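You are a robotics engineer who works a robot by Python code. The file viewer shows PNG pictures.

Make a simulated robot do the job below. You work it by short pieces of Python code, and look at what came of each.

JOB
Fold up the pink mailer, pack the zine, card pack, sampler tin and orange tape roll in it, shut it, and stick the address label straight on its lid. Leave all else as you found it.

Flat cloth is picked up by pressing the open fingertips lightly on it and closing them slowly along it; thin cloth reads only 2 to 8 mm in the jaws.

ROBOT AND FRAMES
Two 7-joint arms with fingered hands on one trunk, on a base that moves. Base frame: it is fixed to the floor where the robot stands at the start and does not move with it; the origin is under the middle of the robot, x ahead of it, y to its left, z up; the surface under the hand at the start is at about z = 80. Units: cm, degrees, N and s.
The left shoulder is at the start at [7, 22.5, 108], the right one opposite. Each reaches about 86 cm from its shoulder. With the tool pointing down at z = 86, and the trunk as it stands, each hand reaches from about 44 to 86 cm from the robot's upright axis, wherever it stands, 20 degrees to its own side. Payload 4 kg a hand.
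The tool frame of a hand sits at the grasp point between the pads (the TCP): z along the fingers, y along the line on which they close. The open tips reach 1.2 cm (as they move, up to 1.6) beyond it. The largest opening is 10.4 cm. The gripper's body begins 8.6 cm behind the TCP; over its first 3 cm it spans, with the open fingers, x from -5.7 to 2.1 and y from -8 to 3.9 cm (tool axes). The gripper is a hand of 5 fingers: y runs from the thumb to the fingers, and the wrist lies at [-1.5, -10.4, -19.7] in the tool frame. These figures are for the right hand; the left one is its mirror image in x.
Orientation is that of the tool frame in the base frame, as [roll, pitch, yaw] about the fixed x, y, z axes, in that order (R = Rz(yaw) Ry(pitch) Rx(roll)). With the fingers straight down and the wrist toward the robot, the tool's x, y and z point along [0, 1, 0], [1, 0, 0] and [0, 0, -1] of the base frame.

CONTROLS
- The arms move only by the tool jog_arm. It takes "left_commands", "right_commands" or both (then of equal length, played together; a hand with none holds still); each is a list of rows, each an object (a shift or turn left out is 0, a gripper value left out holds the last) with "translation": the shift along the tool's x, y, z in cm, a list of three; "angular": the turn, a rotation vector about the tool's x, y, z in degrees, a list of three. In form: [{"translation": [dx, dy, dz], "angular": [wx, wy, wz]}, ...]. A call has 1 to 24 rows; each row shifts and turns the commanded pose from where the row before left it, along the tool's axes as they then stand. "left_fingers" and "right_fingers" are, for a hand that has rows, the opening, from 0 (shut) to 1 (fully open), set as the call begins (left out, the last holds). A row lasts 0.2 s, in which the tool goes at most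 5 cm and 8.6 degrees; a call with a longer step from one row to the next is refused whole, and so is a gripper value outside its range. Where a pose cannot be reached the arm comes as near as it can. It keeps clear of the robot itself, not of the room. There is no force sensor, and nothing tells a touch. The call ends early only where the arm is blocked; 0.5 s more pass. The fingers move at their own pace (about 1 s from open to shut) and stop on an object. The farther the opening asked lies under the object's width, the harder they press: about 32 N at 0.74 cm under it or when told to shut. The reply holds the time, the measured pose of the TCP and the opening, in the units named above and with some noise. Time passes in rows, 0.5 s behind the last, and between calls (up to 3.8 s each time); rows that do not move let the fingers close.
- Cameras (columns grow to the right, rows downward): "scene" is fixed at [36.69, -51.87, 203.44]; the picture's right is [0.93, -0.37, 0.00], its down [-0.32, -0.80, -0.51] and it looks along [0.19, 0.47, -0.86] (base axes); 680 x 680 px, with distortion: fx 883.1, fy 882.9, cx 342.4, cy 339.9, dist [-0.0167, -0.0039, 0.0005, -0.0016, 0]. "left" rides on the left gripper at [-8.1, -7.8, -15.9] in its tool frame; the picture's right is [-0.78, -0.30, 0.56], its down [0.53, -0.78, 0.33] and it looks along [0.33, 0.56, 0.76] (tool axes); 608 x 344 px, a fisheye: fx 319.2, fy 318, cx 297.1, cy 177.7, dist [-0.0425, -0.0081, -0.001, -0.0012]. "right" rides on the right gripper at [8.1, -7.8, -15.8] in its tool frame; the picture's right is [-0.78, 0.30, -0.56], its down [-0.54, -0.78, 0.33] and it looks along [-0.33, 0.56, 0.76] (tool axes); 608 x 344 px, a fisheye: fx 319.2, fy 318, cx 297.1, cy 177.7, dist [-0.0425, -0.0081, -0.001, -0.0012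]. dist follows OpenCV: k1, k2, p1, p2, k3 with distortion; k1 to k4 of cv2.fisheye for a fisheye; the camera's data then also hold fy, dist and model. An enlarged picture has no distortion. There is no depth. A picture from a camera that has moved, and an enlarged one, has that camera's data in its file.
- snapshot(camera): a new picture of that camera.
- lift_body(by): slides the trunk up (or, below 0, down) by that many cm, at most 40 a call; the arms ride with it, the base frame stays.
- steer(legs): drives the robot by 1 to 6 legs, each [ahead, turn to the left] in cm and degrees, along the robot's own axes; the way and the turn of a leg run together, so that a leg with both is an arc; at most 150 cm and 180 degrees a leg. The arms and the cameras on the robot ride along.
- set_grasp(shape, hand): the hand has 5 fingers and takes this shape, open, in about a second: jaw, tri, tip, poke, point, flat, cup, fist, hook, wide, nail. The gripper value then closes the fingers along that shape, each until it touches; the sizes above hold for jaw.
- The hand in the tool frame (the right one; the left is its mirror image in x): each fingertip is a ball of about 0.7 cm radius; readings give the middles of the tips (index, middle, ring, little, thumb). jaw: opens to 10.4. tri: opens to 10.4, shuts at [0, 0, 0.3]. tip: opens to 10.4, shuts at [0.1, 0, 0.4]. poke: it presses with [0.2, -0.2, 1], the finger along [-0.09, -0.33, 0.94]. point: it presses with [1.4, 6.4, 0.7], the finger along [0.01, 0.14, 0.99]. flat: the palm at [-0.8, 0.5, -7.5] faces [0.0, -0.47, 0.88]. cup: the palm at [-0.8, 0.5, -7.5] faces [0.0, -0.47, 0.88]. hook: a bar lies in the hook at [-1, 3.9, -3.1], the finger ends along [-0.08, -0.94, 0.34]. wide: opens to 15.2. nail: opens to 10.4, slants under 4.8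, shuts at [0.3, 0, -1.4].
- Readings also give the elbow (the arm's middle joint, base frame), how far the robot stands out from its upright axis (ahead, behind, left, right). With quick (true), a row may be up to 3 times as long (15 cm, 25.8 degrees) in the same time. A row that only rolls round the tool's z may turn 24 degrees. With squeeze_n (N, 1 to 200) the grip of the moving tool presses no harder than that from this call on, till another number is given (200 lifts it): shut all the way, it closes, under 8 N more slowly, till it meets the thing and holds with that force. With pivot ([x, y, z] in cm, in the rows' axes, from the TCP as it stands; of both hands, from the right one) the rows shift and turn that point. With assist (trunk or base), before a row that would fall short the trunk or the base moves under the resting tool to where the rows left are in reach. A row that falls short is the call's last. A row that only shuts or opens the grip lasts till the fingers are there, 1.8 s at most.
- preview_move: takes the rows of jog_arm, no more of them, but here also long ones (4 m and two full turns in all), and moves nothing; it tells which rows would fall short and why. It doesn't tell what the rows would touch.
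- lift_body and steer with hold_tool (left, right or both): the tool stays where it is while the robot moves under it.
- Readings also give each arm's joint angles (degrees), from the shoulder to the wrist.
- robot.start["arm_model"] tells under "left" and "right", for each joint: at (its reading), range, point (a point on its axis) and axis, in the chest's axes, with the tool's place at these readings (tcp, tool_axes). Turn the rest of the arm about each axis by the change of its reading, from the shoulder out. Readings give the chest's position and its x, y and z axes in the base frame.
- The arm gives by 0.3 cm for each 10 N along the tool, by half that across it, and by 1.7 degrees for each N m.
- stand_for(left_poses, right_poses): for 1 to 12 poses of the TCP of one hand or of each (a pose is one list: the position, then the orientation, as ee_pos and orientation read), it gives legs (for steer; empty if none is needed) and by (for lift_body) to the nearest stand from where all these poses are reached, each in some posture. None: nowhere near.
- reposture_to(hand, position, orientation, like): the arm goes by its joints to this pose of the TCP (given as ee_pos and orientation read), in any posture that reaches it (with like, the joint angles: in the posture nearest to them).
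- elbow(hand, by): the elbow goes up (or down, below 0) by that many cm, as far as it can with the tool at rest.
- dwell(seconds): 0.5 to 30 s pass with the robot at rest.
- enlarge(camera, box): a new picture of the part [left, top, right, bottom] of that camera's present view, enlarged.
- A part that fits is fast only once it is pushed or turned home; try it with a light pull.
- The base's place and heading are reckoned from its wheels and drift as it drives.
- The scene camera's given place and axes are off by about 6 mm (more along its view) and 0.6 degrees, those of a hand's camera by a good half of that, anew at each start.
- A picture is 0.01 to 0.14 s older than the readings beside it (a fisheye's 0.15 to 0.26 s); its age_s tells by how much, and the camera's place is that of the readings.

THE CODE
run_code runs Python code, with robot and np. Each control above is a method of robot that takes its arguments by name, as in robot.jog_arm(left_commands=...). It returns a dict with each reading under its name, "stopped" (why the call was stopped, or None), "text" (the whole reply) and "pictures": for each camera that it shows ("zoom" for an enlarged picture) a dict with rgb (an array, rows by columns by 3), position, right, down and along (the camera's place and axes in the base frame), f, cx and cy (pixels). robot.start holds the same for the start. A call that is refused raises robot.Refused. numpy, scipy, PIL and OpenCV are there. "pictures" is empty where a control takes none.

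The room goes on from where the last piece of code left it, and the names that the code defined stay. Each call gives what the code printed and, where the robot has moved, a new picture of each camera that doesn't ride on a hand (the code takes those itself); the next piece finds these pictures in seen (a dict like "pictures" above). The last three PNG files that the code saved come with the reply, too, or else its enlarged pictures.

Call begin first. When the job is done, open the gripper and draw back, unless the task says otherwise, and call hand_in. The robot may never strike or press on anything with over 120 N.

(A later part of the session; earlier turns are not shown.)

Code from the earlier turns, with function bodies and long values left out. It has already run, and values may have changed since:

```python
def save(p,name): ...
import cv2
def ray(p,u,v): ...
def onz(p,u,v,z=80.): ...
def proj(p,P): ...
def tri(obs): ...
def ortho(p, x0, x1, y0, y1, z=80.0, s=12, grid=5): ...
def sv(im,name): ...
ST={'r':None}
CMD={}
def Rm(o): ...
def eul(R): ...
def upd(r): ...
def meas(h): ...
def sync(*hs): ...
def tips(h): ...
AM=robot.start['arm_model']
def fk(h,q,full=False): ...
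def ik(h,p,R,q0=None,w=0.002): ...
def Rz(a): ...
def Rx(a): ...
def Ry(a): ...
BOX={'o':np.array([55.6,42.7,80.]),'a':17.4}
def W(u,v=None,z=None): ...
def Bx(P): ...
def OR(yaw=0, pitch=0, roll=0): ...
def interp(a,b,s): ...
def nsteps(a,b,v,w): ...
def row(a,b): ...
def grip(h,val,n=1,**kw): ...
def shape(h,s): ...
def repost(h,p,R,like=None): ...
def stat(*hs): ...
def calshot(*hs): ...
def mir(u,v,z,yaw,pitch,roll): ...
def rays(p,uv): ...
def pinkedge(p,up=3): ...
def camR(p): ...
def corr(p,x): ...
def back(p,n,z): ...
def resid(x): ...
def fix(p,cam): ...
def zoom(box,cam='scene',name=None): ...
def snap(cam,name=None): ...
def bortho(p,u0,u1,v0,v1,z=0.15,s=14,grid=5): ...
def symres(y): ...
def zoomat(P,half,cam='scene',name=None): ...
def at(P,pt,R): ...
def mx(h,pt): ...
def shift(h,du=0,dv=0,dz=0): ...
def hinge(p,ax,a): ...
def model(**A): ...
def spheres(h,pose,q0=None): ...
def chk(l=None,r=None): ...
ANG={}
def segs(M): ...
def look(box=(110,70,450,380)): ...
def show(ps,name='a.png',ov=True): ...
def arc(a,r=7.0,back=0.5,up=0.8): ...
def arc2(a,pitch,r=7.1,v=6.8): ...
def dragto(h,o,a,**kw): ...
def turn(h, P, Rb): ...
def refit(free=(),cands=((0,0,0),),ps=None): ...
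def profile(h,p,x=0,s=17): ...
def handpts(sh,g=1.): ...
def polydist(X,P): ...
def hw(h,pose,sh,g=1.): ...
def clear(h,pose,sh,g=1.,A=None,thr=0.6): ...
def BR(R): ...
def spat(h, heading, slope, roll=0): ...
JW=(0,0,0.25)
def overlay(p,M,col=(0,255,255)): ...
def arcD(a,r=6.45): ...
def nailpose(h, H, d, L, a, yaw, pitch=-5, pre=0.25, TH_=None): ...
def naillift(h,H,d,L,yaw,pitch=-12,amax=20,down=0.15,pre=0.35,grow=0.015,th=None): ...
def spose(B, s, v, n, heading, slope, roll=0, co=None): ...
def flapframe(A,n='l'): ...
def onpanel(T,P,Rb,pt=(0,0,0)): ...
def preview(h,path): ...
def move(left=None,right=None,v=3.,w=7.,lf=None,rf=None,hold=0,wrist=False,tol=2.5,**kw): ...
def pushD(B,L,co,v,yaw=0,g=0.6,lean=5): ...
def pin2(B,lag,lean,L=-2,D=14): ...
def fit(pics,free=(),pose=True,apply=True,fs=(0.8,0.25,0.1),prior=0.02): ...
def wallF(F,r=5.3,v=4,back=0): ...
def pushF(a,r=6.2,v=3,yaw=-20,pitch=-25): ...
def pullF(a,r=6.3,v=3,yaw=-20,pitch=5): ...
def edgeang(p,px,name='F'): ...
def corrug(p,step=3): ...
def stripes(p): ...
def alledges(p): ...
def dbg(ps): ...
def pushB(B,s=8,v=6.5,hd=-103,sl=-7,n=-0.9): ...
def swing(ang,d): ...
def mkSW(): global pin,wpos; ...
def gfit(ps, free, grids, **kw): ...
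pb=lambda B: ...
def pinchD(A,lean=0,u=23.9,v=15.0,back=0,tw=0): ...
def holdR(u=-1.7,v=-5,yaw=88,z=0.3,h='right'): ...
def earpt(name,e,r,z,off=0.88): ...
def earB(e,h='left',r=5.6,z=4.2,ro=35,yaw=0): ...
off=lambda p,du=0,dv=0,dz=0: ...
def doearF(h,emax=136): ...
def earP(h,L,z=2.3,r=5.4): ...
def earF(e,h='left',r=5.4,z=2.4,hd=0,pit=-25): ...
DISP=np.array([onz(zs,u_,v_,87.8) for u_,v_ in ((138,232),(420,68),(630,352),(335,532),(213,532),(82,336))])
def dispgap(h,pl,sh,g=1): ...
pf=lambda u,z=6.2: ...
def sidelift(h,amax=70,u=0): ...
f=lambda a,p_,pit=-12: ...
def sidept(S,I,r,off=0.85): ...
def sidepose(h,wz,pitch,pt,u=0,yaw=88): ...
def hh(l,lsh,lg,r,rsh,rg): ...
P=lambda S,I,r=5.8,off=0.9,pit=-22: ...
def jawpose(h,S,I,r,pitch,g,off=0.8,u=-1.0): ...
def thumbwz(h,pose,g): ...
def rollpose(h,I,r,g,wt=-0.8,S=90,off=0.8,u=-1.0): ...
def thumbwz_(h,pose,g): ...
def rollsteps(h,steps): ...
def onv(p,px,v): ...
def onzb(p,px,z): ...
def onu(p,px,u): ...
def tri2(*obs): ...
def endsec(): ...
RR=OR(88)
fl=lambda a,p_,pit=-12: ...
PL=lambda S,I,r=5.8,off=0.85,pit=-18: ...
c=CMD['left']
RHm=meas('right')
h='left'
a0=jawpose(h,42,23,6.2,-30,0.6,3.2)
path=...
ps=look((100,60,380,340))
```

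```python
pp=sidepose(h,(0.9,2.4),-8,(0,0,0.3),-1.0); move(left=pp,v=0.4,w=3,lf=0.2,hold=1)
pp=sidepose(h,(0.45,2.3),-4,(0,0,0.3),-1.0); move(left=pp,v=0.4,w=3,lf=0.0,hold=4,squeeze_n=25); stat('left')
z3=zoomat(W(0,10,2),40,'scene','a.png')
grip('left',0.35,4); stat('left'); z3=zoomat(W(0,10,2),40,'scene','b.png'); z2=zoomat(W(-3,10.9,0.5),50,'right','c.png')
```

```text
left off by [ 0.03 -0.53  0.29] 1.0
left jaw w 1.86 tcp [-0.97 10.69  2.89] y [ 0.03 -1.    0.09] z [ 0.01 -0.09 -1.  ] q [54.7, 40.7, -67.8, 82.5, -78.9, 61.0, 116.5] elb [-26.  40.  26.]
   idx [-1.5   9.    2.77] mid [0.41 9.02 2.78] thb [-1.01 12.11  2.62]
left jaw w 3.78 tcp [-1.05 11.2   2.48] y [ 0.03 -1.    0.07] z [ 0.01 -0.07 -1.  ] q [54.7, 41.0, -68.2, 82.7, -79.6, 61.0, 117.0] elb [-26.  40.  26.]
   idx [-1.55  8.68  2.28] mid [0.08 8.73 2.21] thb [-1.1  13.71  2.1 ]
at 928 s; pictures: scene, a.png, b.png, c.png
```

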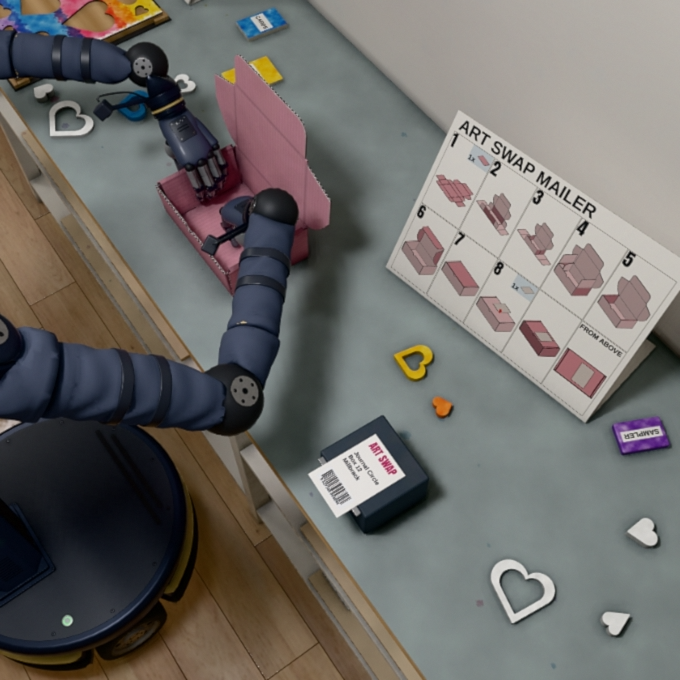

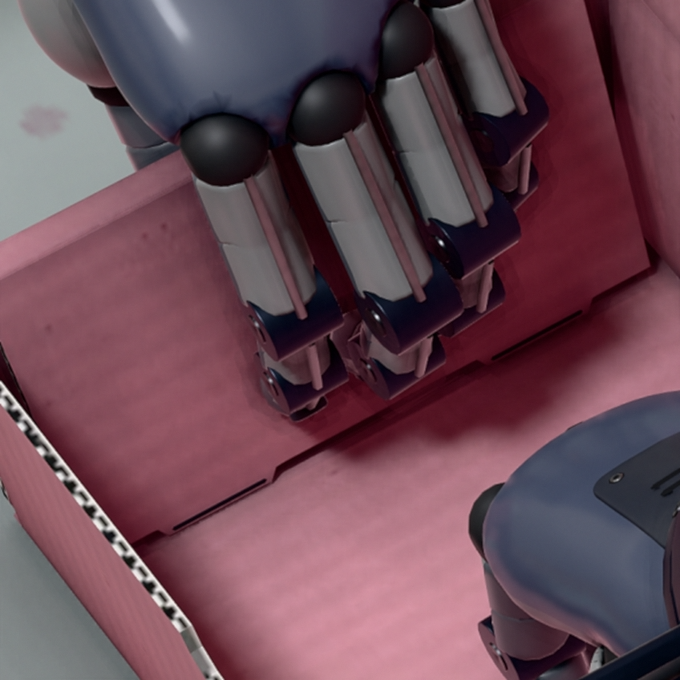

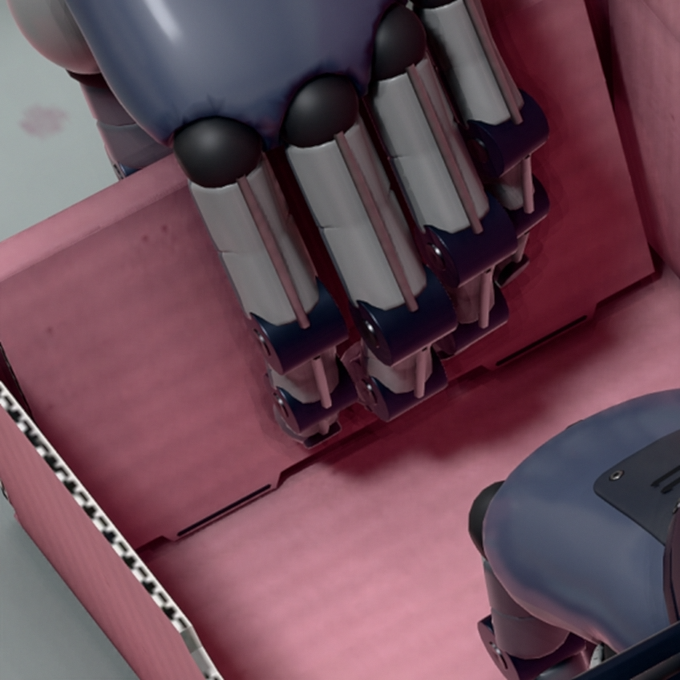

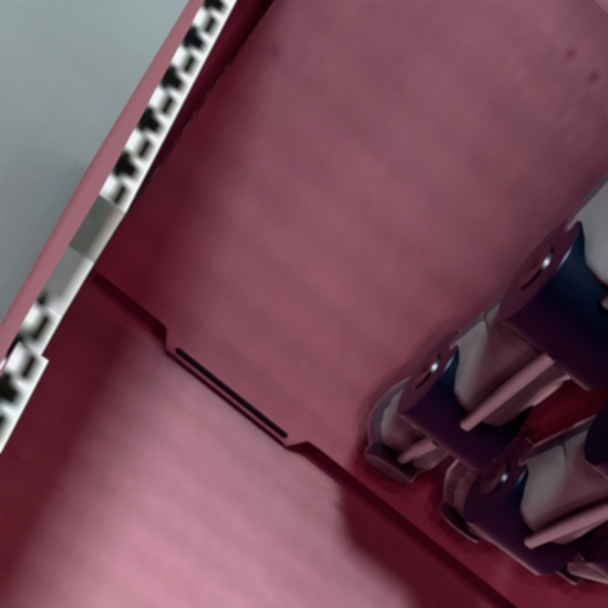

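```python
pp=sidepose(h,(0.9,1.75),0,(0,0,0.3),-1.0); move(left=pp,v=0.4,w=3,hold=1)
pp=sidepose(h,(0.6,1.8),0,(0,0,0.3),-1.0); move(left=pp,v=0.4,w=3,lf=0.0,hold=4,squeeze_n=32)
def gapL():
    t=Bx(tips('left')); print(np.round(t[0],2),np.round(t[4],2),round(t[4,1]-t[0,1],2)); return t[4,1]-t[0,1]
g=gapL()
for k in (1,2,3):
    if g<2.15: break
    pp=sidepose(h,(0.45,1.8+0.2*k),-4*k,(0,0,0.3),-1.0); move(left=pp,v=0.2,w=2,hold=1); g=gapL()
z3=zoomat(W(0,10,2),40,'scene','a.png'); z2=zoomat(W(-3,10.9,0.5),50,'right','c.png')
```

```text
[-1.52  8.45  1.55] [-1.06 12.32  1.67] 3.87
left off by [-0.07  0.27 -0.35] 0.5
[-1.76  9.83  1.75] [-1.23 11.72  1.97] 1.88
at 931 s; pictures: scene, a.png, c.png
```

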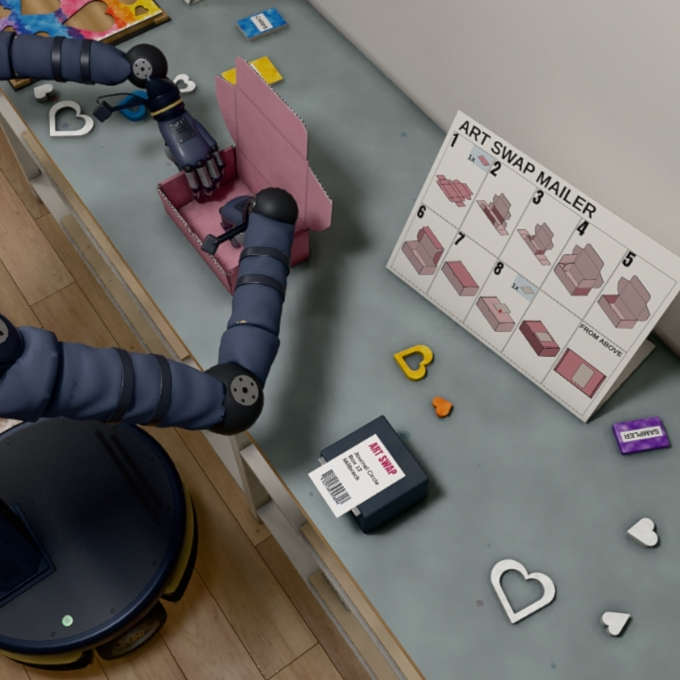

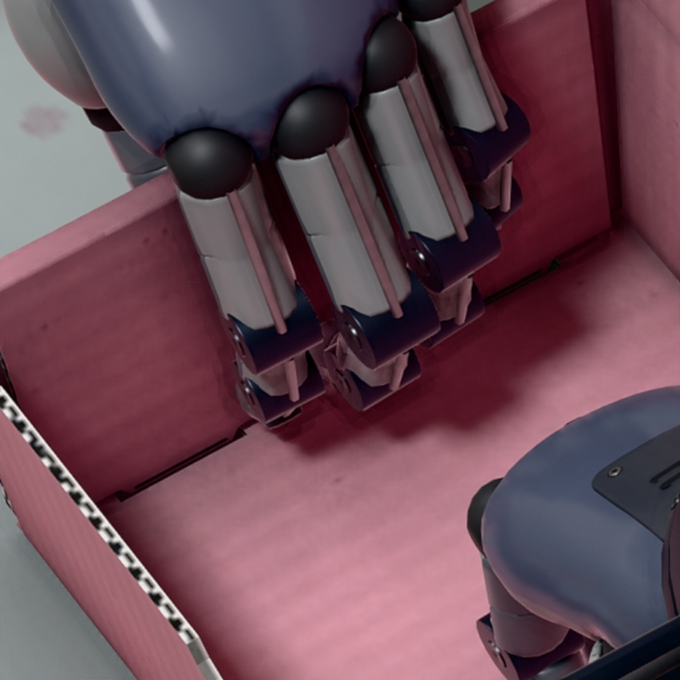

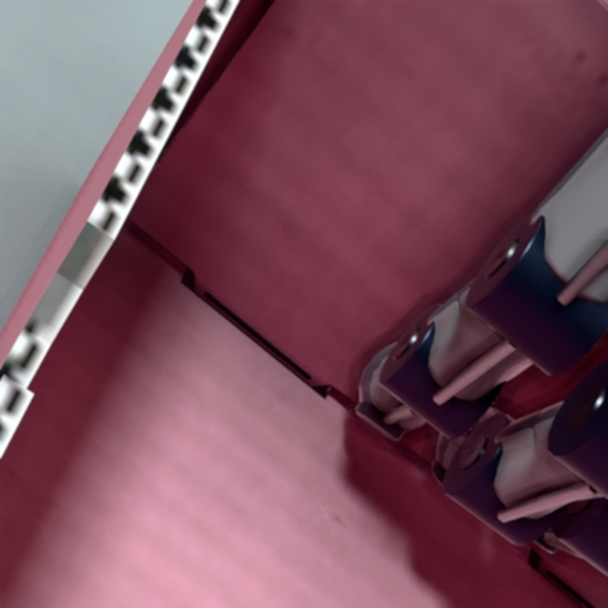

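```python
move(left=sidepose(h,(0.65,1.5),0,(0,0,0.3),-1.0),v=0.2,w=2,hold=1)
grip('left',0.4,4,squeeze_n=200); z3=zoomat(W(0,10,2),40,'scene','c.png')
sync('left'); c=CMD['left']; move(left=off(c,0,0,9),v=1.5); move(left=off(c,-2,9,13))
move(right=at((-1,-4.8,2.5),JW,RR)); sync('right'); move(right=at((-1.5,-4.8,13),JW,RR)); move(right=at((-3,-18,15),JW,RR))
ANG.update(Sl=90,Il=180); ps=look((110,40,400,330)); fit(ps,('F','B','L')); show(ps); print(BOX); z=zoomat(W(0,10.9,1),60,'right','b.png')
```

```text
fit d [ 0.01 -0.5   0.22] {'F': 86.1, 'B': 86.9, 'L': -2.2} med 0.06
{'o': array([54.13, 41.13, 80.03]), 'a': np.float64(13.118191680011863)}
at 941 s; pictures: scene, c.png, a.png, b.png
```

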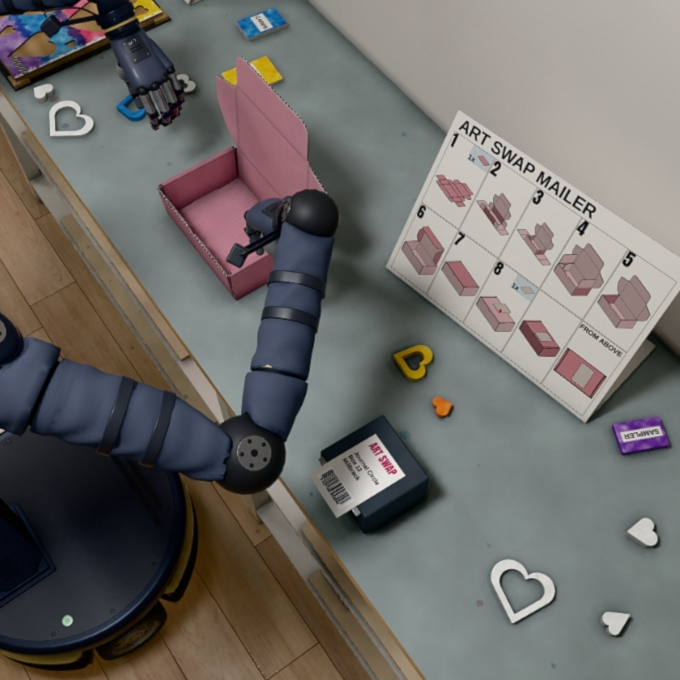

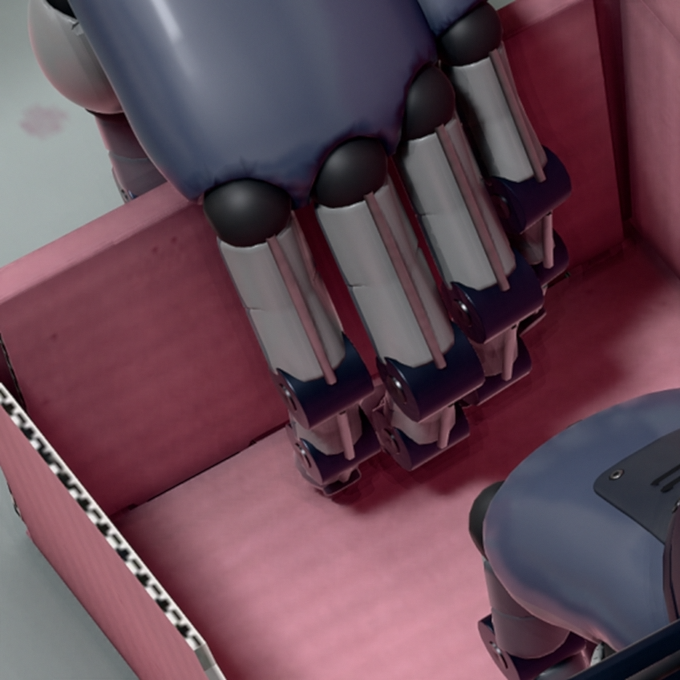

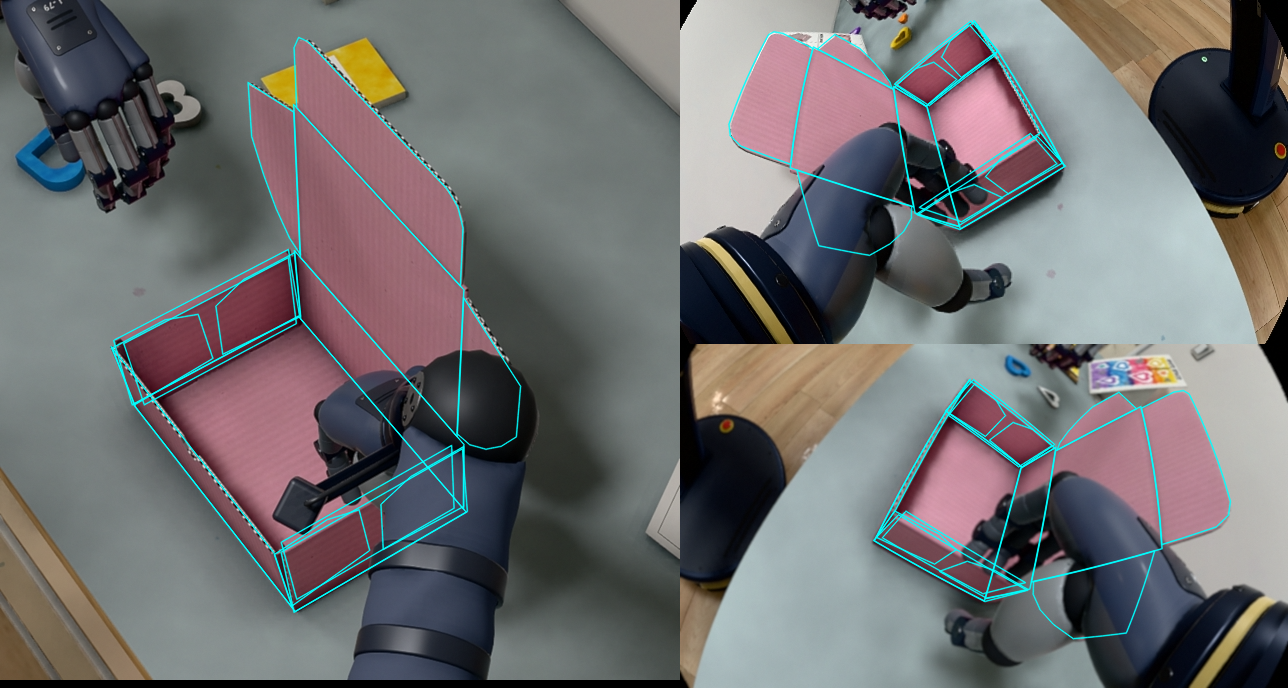

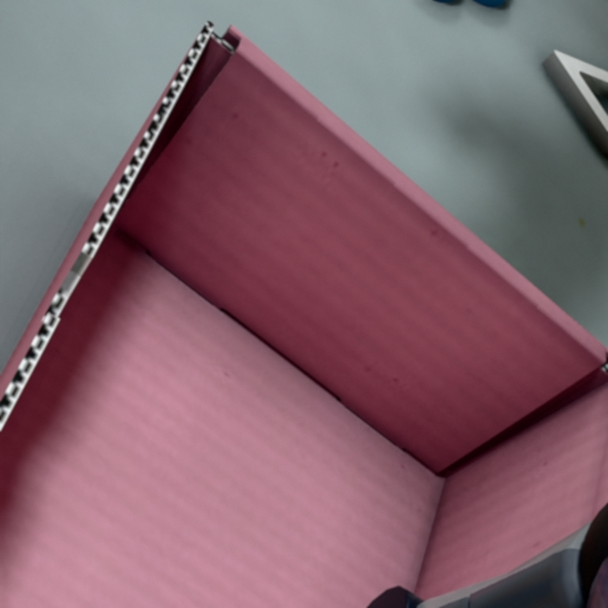

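```python
zA=zoom((205,0,305,100),'scene','a.png'); zB=zoom((595,385,680,470),'scene','b.png')
r=robot.dwell(seconds=0.5); print(r['text'])
```

```text
time: 941.2
left_ee_pos: [46.87, 60.38, 94.79]
left_orientation: [180.0, 0.0, 14.8]
left_width: 4.23
left_shape: jaw
left_fingertips: [[-0.59, 2.81, 0.33], [1.1, 2.79, 0.37], [2.82, 2.76, 0.04], [4.15, 3.01, -1.32], [0.01, -2.9, 0.29]]
left_joint angles: [64.2, 54.7, -63.3, 93.0, -73.6, 74.9, 122.1]
left_elbow: [16.07, 79.38, 111.88]
right_ee_pos: [55.3, 23.43, 95.33]
right_orientation: [180.0, 0.0, -169.2]
right_width: 3.16
right_shape: jaw
right_fingertips: [[0.55, 2.3, 0.45], [-1.11, 2.27, 0.34], [-2.81, 2.31, -0.02], [-4.22, 2.51, -1.27], [-0.04, -2.42, 0.29]]
right_joint angles: [54.3, 45.2, -48.7, 99.5, 92.8, -79.7, -43.1]
right_elbow: [40.77, -10.13, 106.94]
trunk travel left (down, up): [-69.6, 24.4]
robot x, y, heading: [2.97, 26.24, 14.3]
stands out: [57.7, 27.0, 56.0, 53.0]
chest position: [2.91, 26.17, 120.0]
chest axes: [[0.9689, 0.2473, -0.0001], [-0.2473, 0.9689, 0.0001], [0.0001, -0.0001, 1.0]]
at 941 s; pictures: scene, a.png, b.png
```

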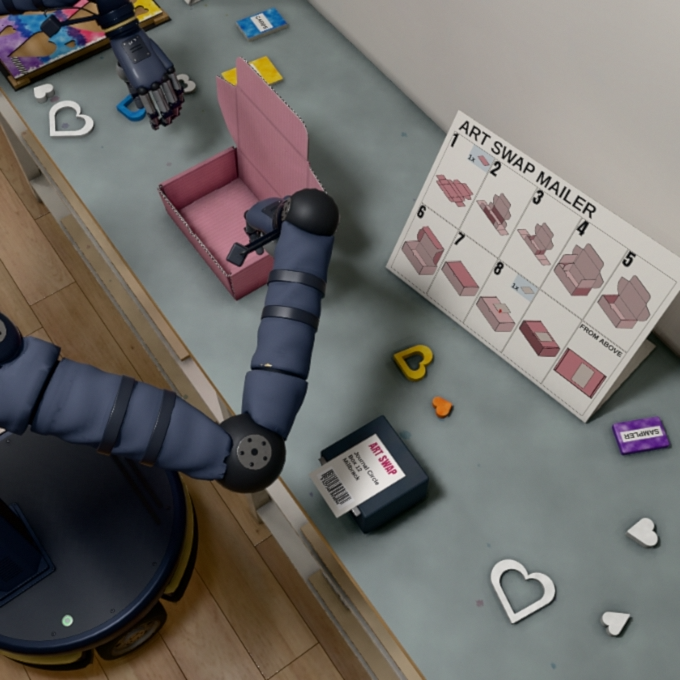

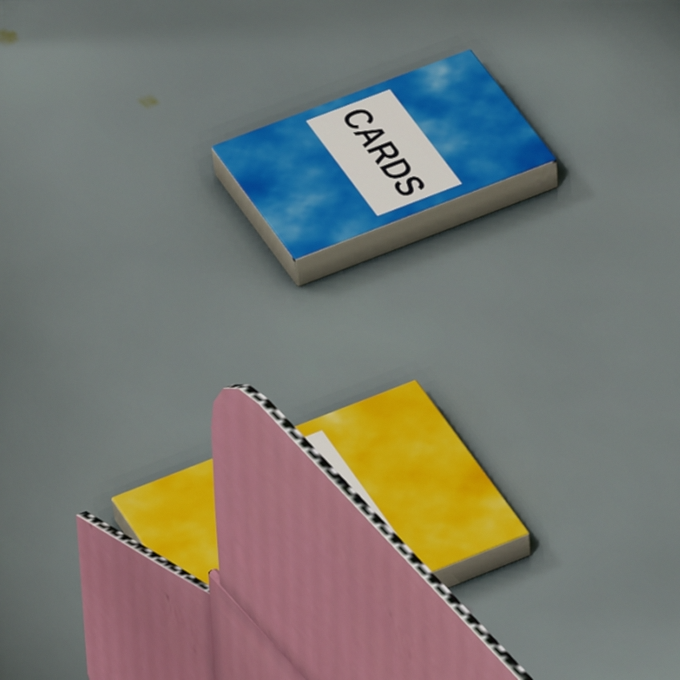

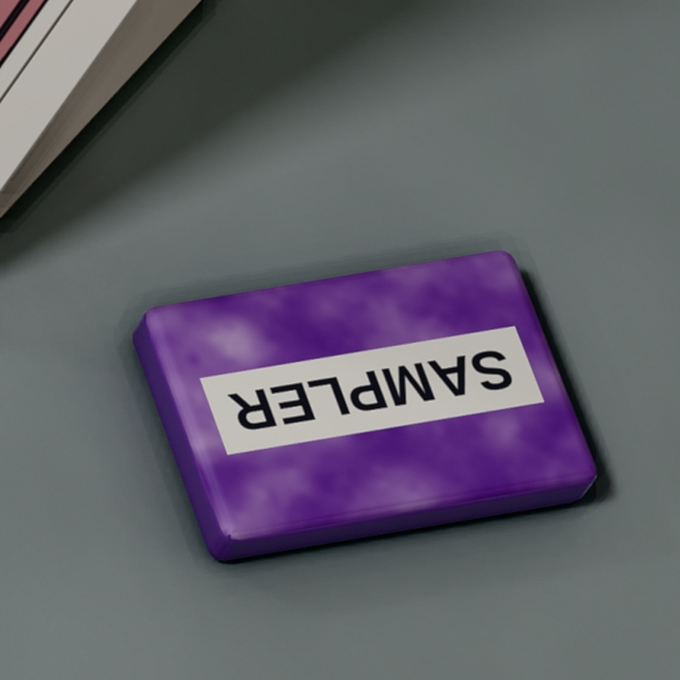

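```python
def onzw(p,px,z):
    d=(rays(p,np.array([px],float))@camR(p).T)[0]; o=np.array(p['position']); return o+d*(80.03+z-o[2])/d[2]
def height(p,top,bot):
    B=onzw(p,bot,0); zs=np.arange(0.3,4,0.02); return zs[np.argmin([np.linalg.norm(onzw(p,top,z)[:2]-B[:2]) for z in zs])]
def rect(p,c,z):
    P=np.array([onzw(p,x,z) for x in c]); e1=P[1]-P[0]; e2=P[2]-P[1]
    return dict(c=(P[0]+P[2])/2,L=np.linalg.norm(e1),Wd=np.linalg.norm(e2),a=np.degrees(np.arctan2(e1[1],e1[0])),a2=np.degrees(np.arctan2(e2[1],e2[0]))+90,h=z)
hc=height(zA,(294,260),(299,286)); hz=height(zA,(528,532),(530,556)); ht=height(zB,(228,540),(218,562))
IT={'cards':rect(zA,[(212,147),(471,50),(556,160)],hc),'zine':rect(zA,[(111,497),(416,380),(528,532)],hz),'tin':rect(zB,[(143,310),(512,248),(600,483)],ht)}
for k,v in IT.items(): print(k,{a:np.round(b,2) for a,b in v.items()},np.round(Bx(v['c']),1))
q=np.array(ST['r']['left_joint angles']) ; upd(r); pts=fk('left',np.array(r['left_joint angles']),True)[2]; print(np.round(pts,1)); print(np.linalg.norm(pts[3]-pts[1]),np.linalg.norm(pts[5]-pts[3]), AM['left']['range'])
```

```text
cards {'c': array([76.56, 90.2 , 81.01]), 'L': np.float64(8.86), 'Wd': np.float64(5.73), 'a': np.float64(6.73), 'a2': np.float64(6.59), 'h': np.float64(0.98)} [33.  42.7  1. ]
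zine {'c': array([69.59, 76.44, 80.95]), 'L': np.float64(9.95), 'Wd': np.float64(7.27), 'a': np.float64(6.41), 'a2': np.float64(6.65), 'h': np.float64(0.92)} [23.1 30.9  0.9]
tin {'c': array([ 98.62, -19.49,  80.99]), 'L': np.float64(7.47), 'Wd': np.float64(5.01), 'a': np.float64(-12.49), 'a2': np.float64(-13.55), 'h': np.float64(0.96)} [ 29.6 -69.1   1. ]
[[  5.8  42.9 120. ]
 [  4.1  49.7 120. ]
 [  7.1  58.8 117.5]
 [ 16.   79.5 111.9]
 [ 26.   77.9 112.4]
 [ 45.7  70.8 114.5]
 [ 46.6  67.6 110.1]]
33.06877649595825 31.066900756813627 [[-66.0, 170.0], [-23.0, 147.0], [-147.0, 147.0], [2.0, 144.0], [-164.0, 164.0], [-115.0, 115.0], [-172.0, 172.0]]
at 941 s; pictures: none, as the robot has not moved
```

```python
DR=dict(R=np.eye(3),t=np.zeros(3))
fix0=fix
def fix(p,cam):
    q=fix0(p,cam)
    if cam=='scene':
        q['position']=DR['R']@q['position']+DR['t']
        for k in('right','down','along'): q[k]=DR['R']@np.array(q[k])
    return q
def pos():
    r=ST['r']; x=r['robot x, y, heading']; b=Bx(np.array([x[0],x[1],80.03])); print('robot',x,'box-frame',np.round(b[:2],1),round(x[2]-BOX['a'],1),'chest z',r['chest position'][2]-80)
pos()
upd(robot.lift_body(by=19)); sync('left','right'); stat()
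upd(robot.steer(legs=[[0,-36],[-22,0],[0,36]])); pos()
```

```text
robot [2.97, 26.24, 14.3] box-frame [-53.2  -2.9] 1.2 chest z 40.0
left jaw w 4.23 tcp [-2.61 20.38 33.61] y [ 0.03 -1.    0.  ] z [ 0. -0. -1.] q [64.4, 54.6, -63.4, 92.9, -73.5, 75.0, 122.0] elb [-28.  46.  51.]
   idx [-3.12 17.56 33.28] mid [-1.43 17.63 33.24] thb [-2.69 23.28 33.32]
right jaw w 3.16 tcp [ -2.77 -17.48  34.35] y [0.04 1.   0.  ] z [ 0.  0. -1.] q [54.8, 45.4, -49.3, 99.4, 93.2, -79.4, -43.2] elb [-25. -47.  46.]
   idx [ -3.22 -15.16  33.9 ] mid [ -1.57 -15.26  34.01] thb [ -2.83 -19.9   34.06]
robot [-17.15, 34.31, 15.0] box-frame [-71.    9.5] 1.9 chest z 58.81999999999999
at 949 s; pictures: scene
```

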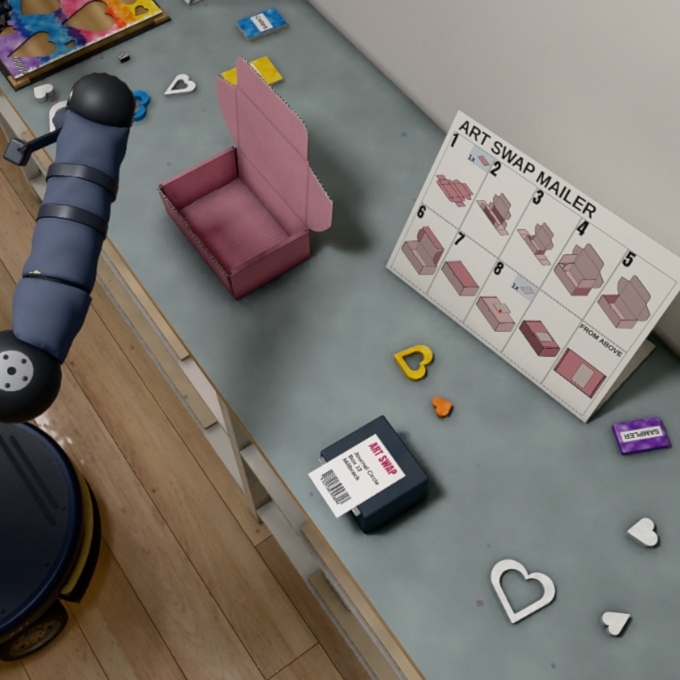

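```python
upd(robot.steer(legs=[[19.3,0],[0,-35]])); pos(); sync('left','right'); stat()
sc=snap('scene'); pl=snap('left'); pr=snap('right'); show([sc,pl,pr])
```

```text
robot [1.22, 39.09, -20.0] box-frame [-52.  10.] -33.1 chest z 58.879999999999995
left jaw w 4.23 tcp [ 3.08  0.93 33.65] y [-0.54 -0.84 -0.  ] z [ 0.  0. -1.] q [64.3, 54.6, -63.3, 93.0, -73.5, 75.0, 122.1] elb [-4. 37. 51.]
   idx [ 1.08 -1.12 33.31] mid [ 2.52 -2.01 33.28] thb [ 4.65  3.38 33.37]
right jaw w 3.16 tcp [-18.23 -30.39  34.39] y [ 0.59  0.81 -0.  ] z [-0. -0. -1.] q [54.8, 45.3, -49.2, 99.4, 93.2, -79.5, -43.0] elb [-53. -43.  46.]
   idx [-17.32 -28.21  33.94] mid [-15.99 -29.21  34.04] thb [-19.63 -32.36  34.1 ]
at 953 s; pictures: scene, a.png
```

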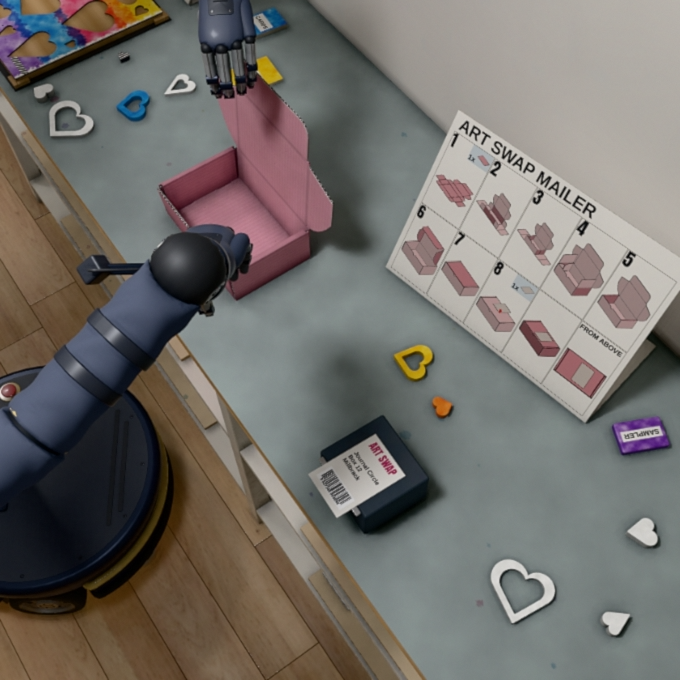

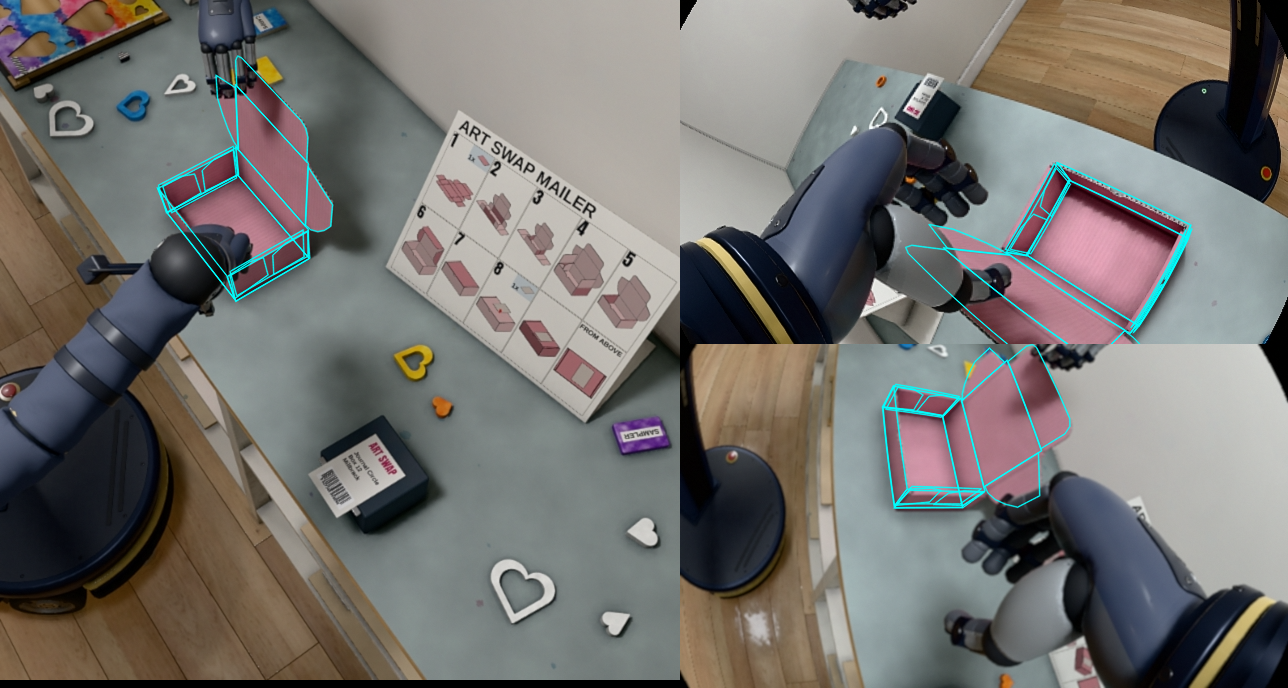

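```python
def rereg(cams=('left','right')):
    global DISP
    z=zoom((130,40,400,310)); fit([z],()); o0,a0=BOX['o'].copy(),BOX['a']
    fit([snap(c) for c in cams],()); o1,a1=BOX['o'].copy(),BOX['a']
    Rr=Rz(a1-a0); t=o1-Rr@o0; DR['R']=Rr@DR['R']; DR['t']=Rr@DR['t']+t
    for v in IT.values(): v['c']=Rr@v['c']+t; v['a']+=a1-a0
    DISP=np.array(DISP)@Rr.T+t; print('drift',np.round(o1-o0,2),round(a1-a0,2))
rereg()
def itpose(n,yaw,z,pitch=0,roll=0):
    c=Bx(IT[n]['c']); return at((c[0],c[1],z),JW,OR(IT[n]['a']-BOX['a']+yaw,pitch,roll))
move(left=at((3,30,33),JW,OR(-96)))
upd(robot.lift_body(by=-15)); sync('left','right'); pos(); stat()
r=dict(ST['r']); cp=np.array(r['chest position'])
for dz in (0,-8,-14):
    ST['r']=dict(r); ST['r']['chest position']=cp+[0,0,dz]
    for pp in (itpose('zine',-90,0.8),itpose('zine',-90,0.8,0,8),itpose('cards',0,0.8),itpose('cards',0,0.8,-4),at((0,3.8,1),JW,OR(-88)),at((0,3.8,12),JW,OR(-88))):
        q,e=ik('left',*pp); print(dz,np.round(q),round(e,2),np.round(Bx(fk('left',q,True)[2][3])))
ST['r']=r
```

```text
fit d [-0.    0.09 -0.12] {} med 0.02
fit d [ 0.34 -0.76  0.19] {} med 0.10
drift [ 0.5  -0.66  0.  ] 0.19
robot [1.21, 39.09, -19.9] box-frame [-52.3  10.8] -33.1 chest z 44.010000000000005
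left jaw w 4.23 tcp [ 2.92 29.74 18.38] y [-0.1  -0.99 -0.  ] z [-0.  0. -1.] q [49.6, 102.9, -67.9, 104.0, -47.4, 57.7, 101.9] elb [-20.  55.  48.]
   idx [ 2.04 27.   18.05] mid [ 3.72 26.85 18.  ] thb [ 3.23 32.62 18.1 ]
right jaw w 3.16 tcp [-18.63 -29.72  19.41] y [ 0.59  0.81 -0.  ] z [-0. -0. -1.] q [54.9, 45.3, -49.4, 99.4, 93.2, -79.4, -43.1] elb [-53. -42.  31.]
   idx [-17.72 -27.54  18.96] mid [-16.4  -28.54  19.07] thb [-20.03 -31.69  19.12]
0 [ 59.  47. -72.   7. -52.  81.  64.] 1.49 [-4. 33. 32.]
0 [ 54.  54. -69.  23. -49.  72.  64.] 0.01 [-6. 38. 32.]
0 [ 57.  51. -78.   7. -56.  35. 144.] 0.27 [-5. 36. 32.]
0 [ 54.  58. -81.  22. -55.  26. 151.] 0.0 [-6. 40. 33.]
0 [  43.   60.  -71.  101. -104.   37.  158.] 0.0 [-8. 42. 31.]
0 [ 54.  67. -69. 112. -98.  48. 165.] 0.0 [-8. 44. 36.]
-8 [ 66.  56. -73.  22. -55.  84.  74.] 0.01 [-4. 38. 28.]
-8 [ 58.  66. -69.  43. -53.  72.  77.] 0.0 [-7. 43. 29.]
-8 [ 66.  67. -87.  37. -73.  35. 170.] 0.0 [-7. 44. 30.]
-8 [  77.   70. -110.   43.  -61.   24.  170.] 0.01 [-7. 44. 32.]
-8 [  51.   65.  -70.  110. -100.   45.  164.] 0.0 [-8. 43. 27.]
-8 [ 64.  69. -67. 116. -92.  56. 168.] 0.0 [-7. 44. 31.]
-14 [ 70.  62. -72.  33. -58.  86.  83.] 0.0 [-5. 41. 25.]
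-14 [ 64.  70. -68.  49. -57.  75.  84.] 0.0 [-8. 45. 25.]
-14 [  41.   59.   -6.   44. -128.   61.  170.] 0.01 [-8. 43. 18.]
-14 [  34.   57.    4.   50. -132.   59.  170.] 0.01 [-9. 43. 16.]
-14 [ 58.  68. -69. 114. -96.  51. 166.] 0.0 [-7. 44. 23.]
-14 [ 73.  69. -66. 116. -86.  63. 170.] 0.0 [-7. 44. 27.]
at 958 s; pictures: scene, 1329_zoom.png
```

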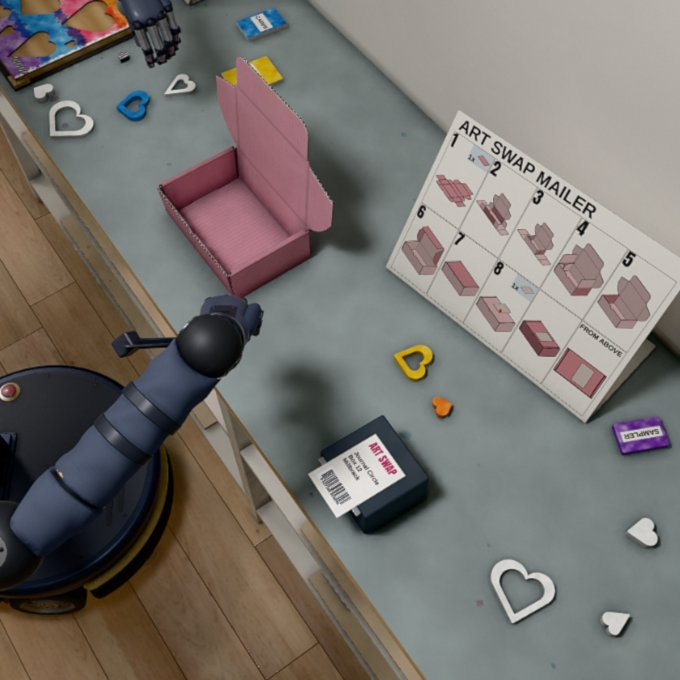

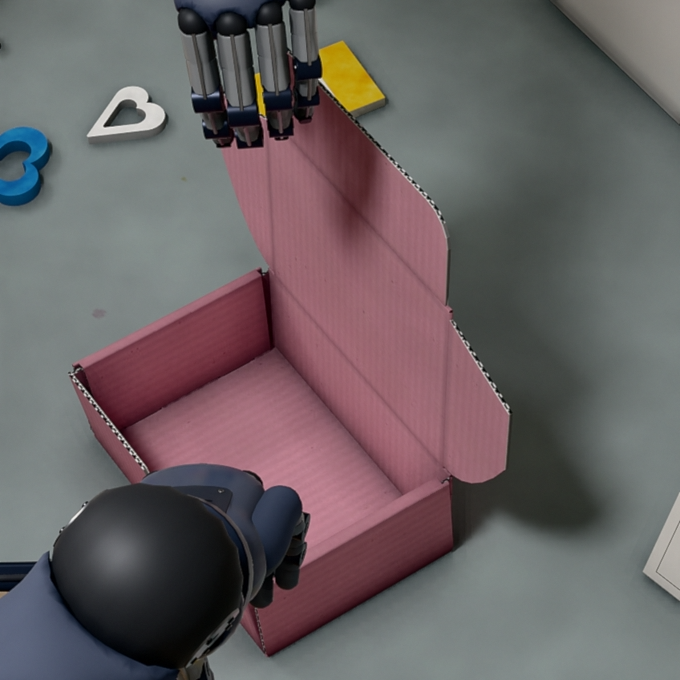

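```python
move(right=off(CMD['right'],0,0,10),left=off(CMD['left'],8,1,4))
upd(robot.lift_body(by=-10)); sync('left','right'); stat('left')
move(left=itpose('zine',-90,9),lf=0.92); move(left=itpose('zine',-90,5),hold=2); stat('left')
def itpoly(n):
    v=IT[n]; c=v['c']; R_=Rz(v['a']); return np.array([c+R_@np.array([a*v['L']/2,b*v['Wd']/2,0]) for a,b in((-1,-1),(1,-1),(1,1),(-1,1))])
def drawit(p,names,name='a.png',sc=1):
    im=p['rgb'].copy()
    for n in names:
        P=itpoly(n); P=np.vstack([np.linspace(P[i],P[(i+1)%4],8) for i in range(4)]); cv2.polylines(im,[np.round(proj(p,P)).astype(np.int32)],True,(0,255,255),1)
    sv(cv2.resize(im,None,fx=sc,fy=sc),name)
pl=snap('left'); drawit(pl,['zine','cards'],'a.png',2)
```

```text
left jaw w 4.23 tcp [11.15 30.98 12.37] y [-0.1  -0.99 -0.  ] z [-0.  0. -1.] q [57.1, 91.2, -61.0, 83.8, -53.1, 75.4, 103.8] elb [-15.  53.  34.]
   idx [10.27 28.25 12.04] mid [11.96 28.09 11.99] thb [11.46 33.87 12.09]
left jaw w 9.67 tcp [22.86 30.65  5.32] y [-0.11 -0.99  0.  ] z [-0. -0. -1.] q [65.2, 61.9, -58.6, 35.3, -66.9, 88.3, 85.2] elb [-5. 41. 28.]
   idx [21.64 25.35  4.96] mid [23.39 25.13  4.98] thb [23.46 36.15  4.93]
at 965 s; pictures: scene, a.png
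```

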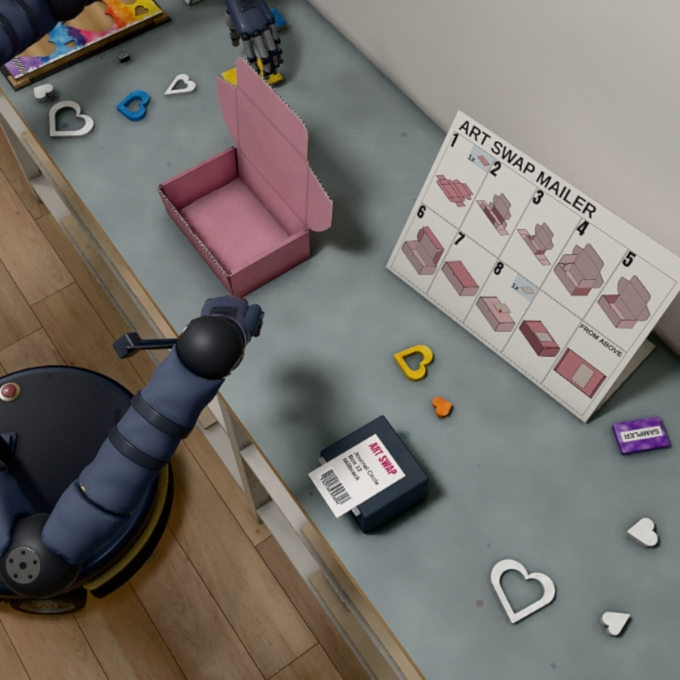

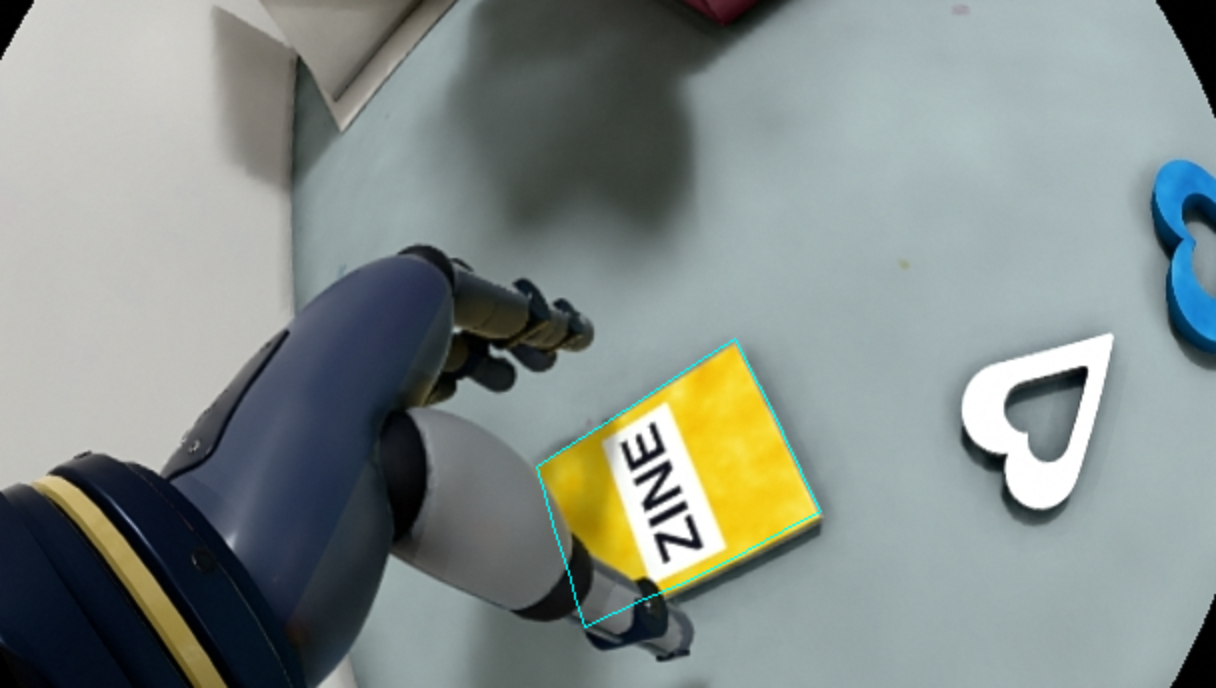

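```python
def descend(h,f,zs):
    for z in zs:
        move(**{h:f(z)},v=0.5,hold=1); p,R=meas(h); m=Bx(p+R@np.array(JW))[2]; print(z,round(m,2),np.round(Bx(tips(h))[[0,1,2,4],2],2))
move(left=itpose('zine',-90,2),v=1.5,lf=0.85)
descend('left',lambda z:itpose('zine',-90,z),(1.2,0.95,0.75))
print(grip('left',0.0,6,squeeze_n=12)); stat('left')
move(left=off(CMD['left'],0,0,3),v=0.7,hold=1); stat('left'); snap('left','a.png'); zoomat(IT['zine']['c'],45,'scene','b.png')
```

```text
1.2 1.15 [0.97 1.02 1.5  1.06]
0.95 1.15 [0.97 1.02 1.5  1.06]
0.75 0.88 [0.71 0.76 1.24 0.78]
6.76
left jaw w 6.76 tcp [22.84 30.6   1.12] y [-0.11 -0.99  0.  ] z [ 0. -0. -1.] q [62.1, 58.5, -58.5, 29.3, -66.0, 86.2, 80.0] elb [-5. 39. 26.]
   idx [21.68 26.49  0.68] mid [23.44 26.15  0.79] thb [23.27 34.76  0.88]
left jaw w 6.75 tcp [22.91 30.77  4.07] y [-0.11 -0.99  0.  ] z [ 0. -0. -1.] q [64.0, 61.3, -58.5, 34.1, -66.6, 87.6, 83.8] elb [-5. 41. 27.]
   idx [21.75 26.67  3.63] mid [23.52 26.33  3.73] thb [23.35 34.94  3.83]
at 971 s; pictures: scene, a.png, b.png
```

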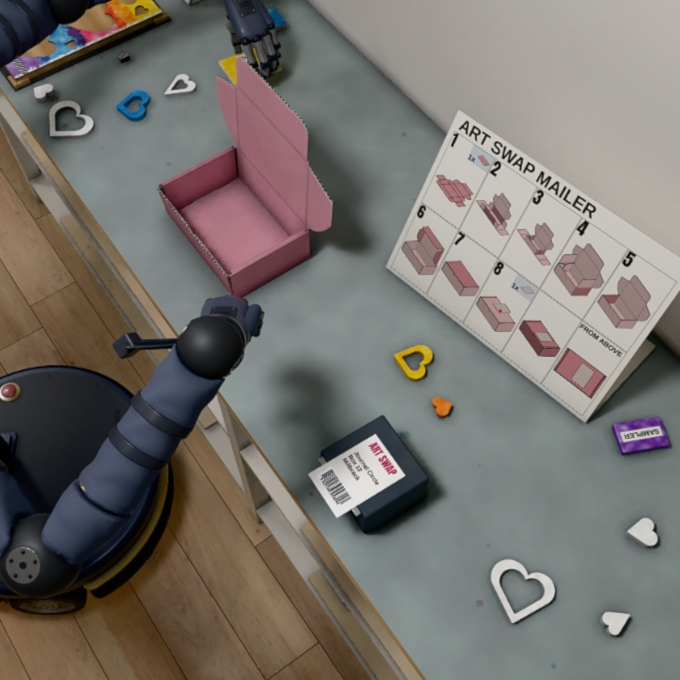

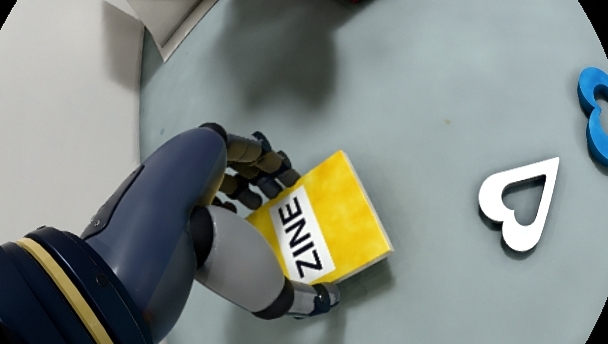

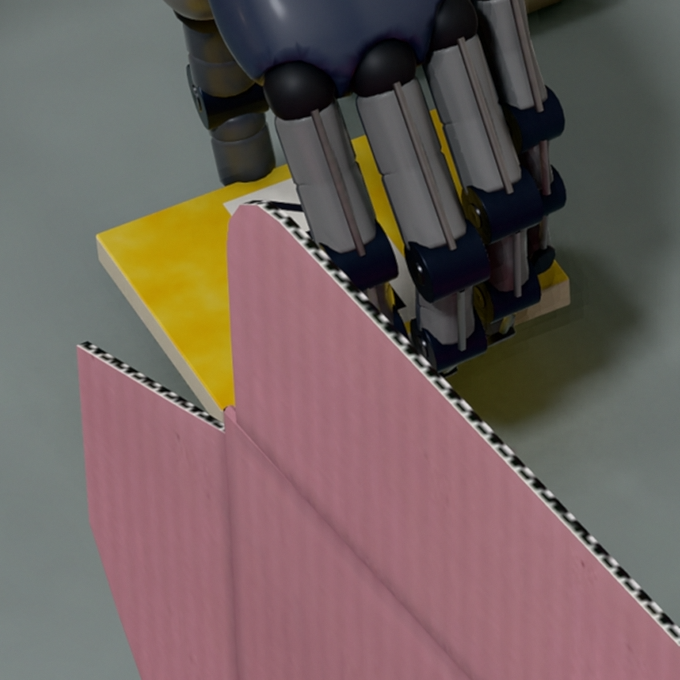

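```python
move(left=[at((22,31,8),JW,OR(-96)),at((0.3,29,8),JW,OR(-94))],v=3)
upd(robot.lift_body(by=8)); sync('left','right'); stat('left')
move(left=at((0.3,3.5,12),JW,OR(-91)),v=3,hold=1); stat('left')
ps=look((130,40,400,310)); show(ps); print(clear('left',at((0.3,3.5,1.1),JW,OR(-91)),'jaw',0.8,thr=1.2))
```

```text
left jaw w 6.75 tcp [ 0.33 28.98 16.11] y [-0.07 -1.    0.  ] z [ 0. -0. -1.] q [44.0, 107.7, -66.0, 111.3, -45.3, 50.6, 102.8] elb [-21.  55.  48.]
   idx [-0.64 24.82 15.66] mid [ 1.13 24.56 15.76] thb [ 0.57 33.16 15.88]
left off by [-0.41  0.22  0.29] 0.3
left jaw w 6.74 tcp [-0.11  3.72 12.54] y [-0.02 -1.    0.  ] z [-0. -0. -1.] q [48.4, 64.8, -57.0, 112.5, -95.9, 55.4, 161.0] elb [-8. 43. 32.]
   idx [-0.89 -0.47 12.11] mid [ 0.9  -0.65 12.2 ] thb [-0.07  7.91 12.3 ]
{'base:idx': 0.7, 'base:idxT': 0.0, 'base:mid': 0.7, 'base:midT': -0.0, 'base:rng': 1.1, 'base:rngT': 0.4, 'base:thb': 1.1, 'base:thbT': 0.2, 'table:idx': 0.9, 'table:idxT': 0.2, 'table:mid': 0.9, 'table:midT': 0.1, 'table:rngT': 0.5, 'table:thbT': 0.3}
at 978 s; pictures: scene, a.png
```

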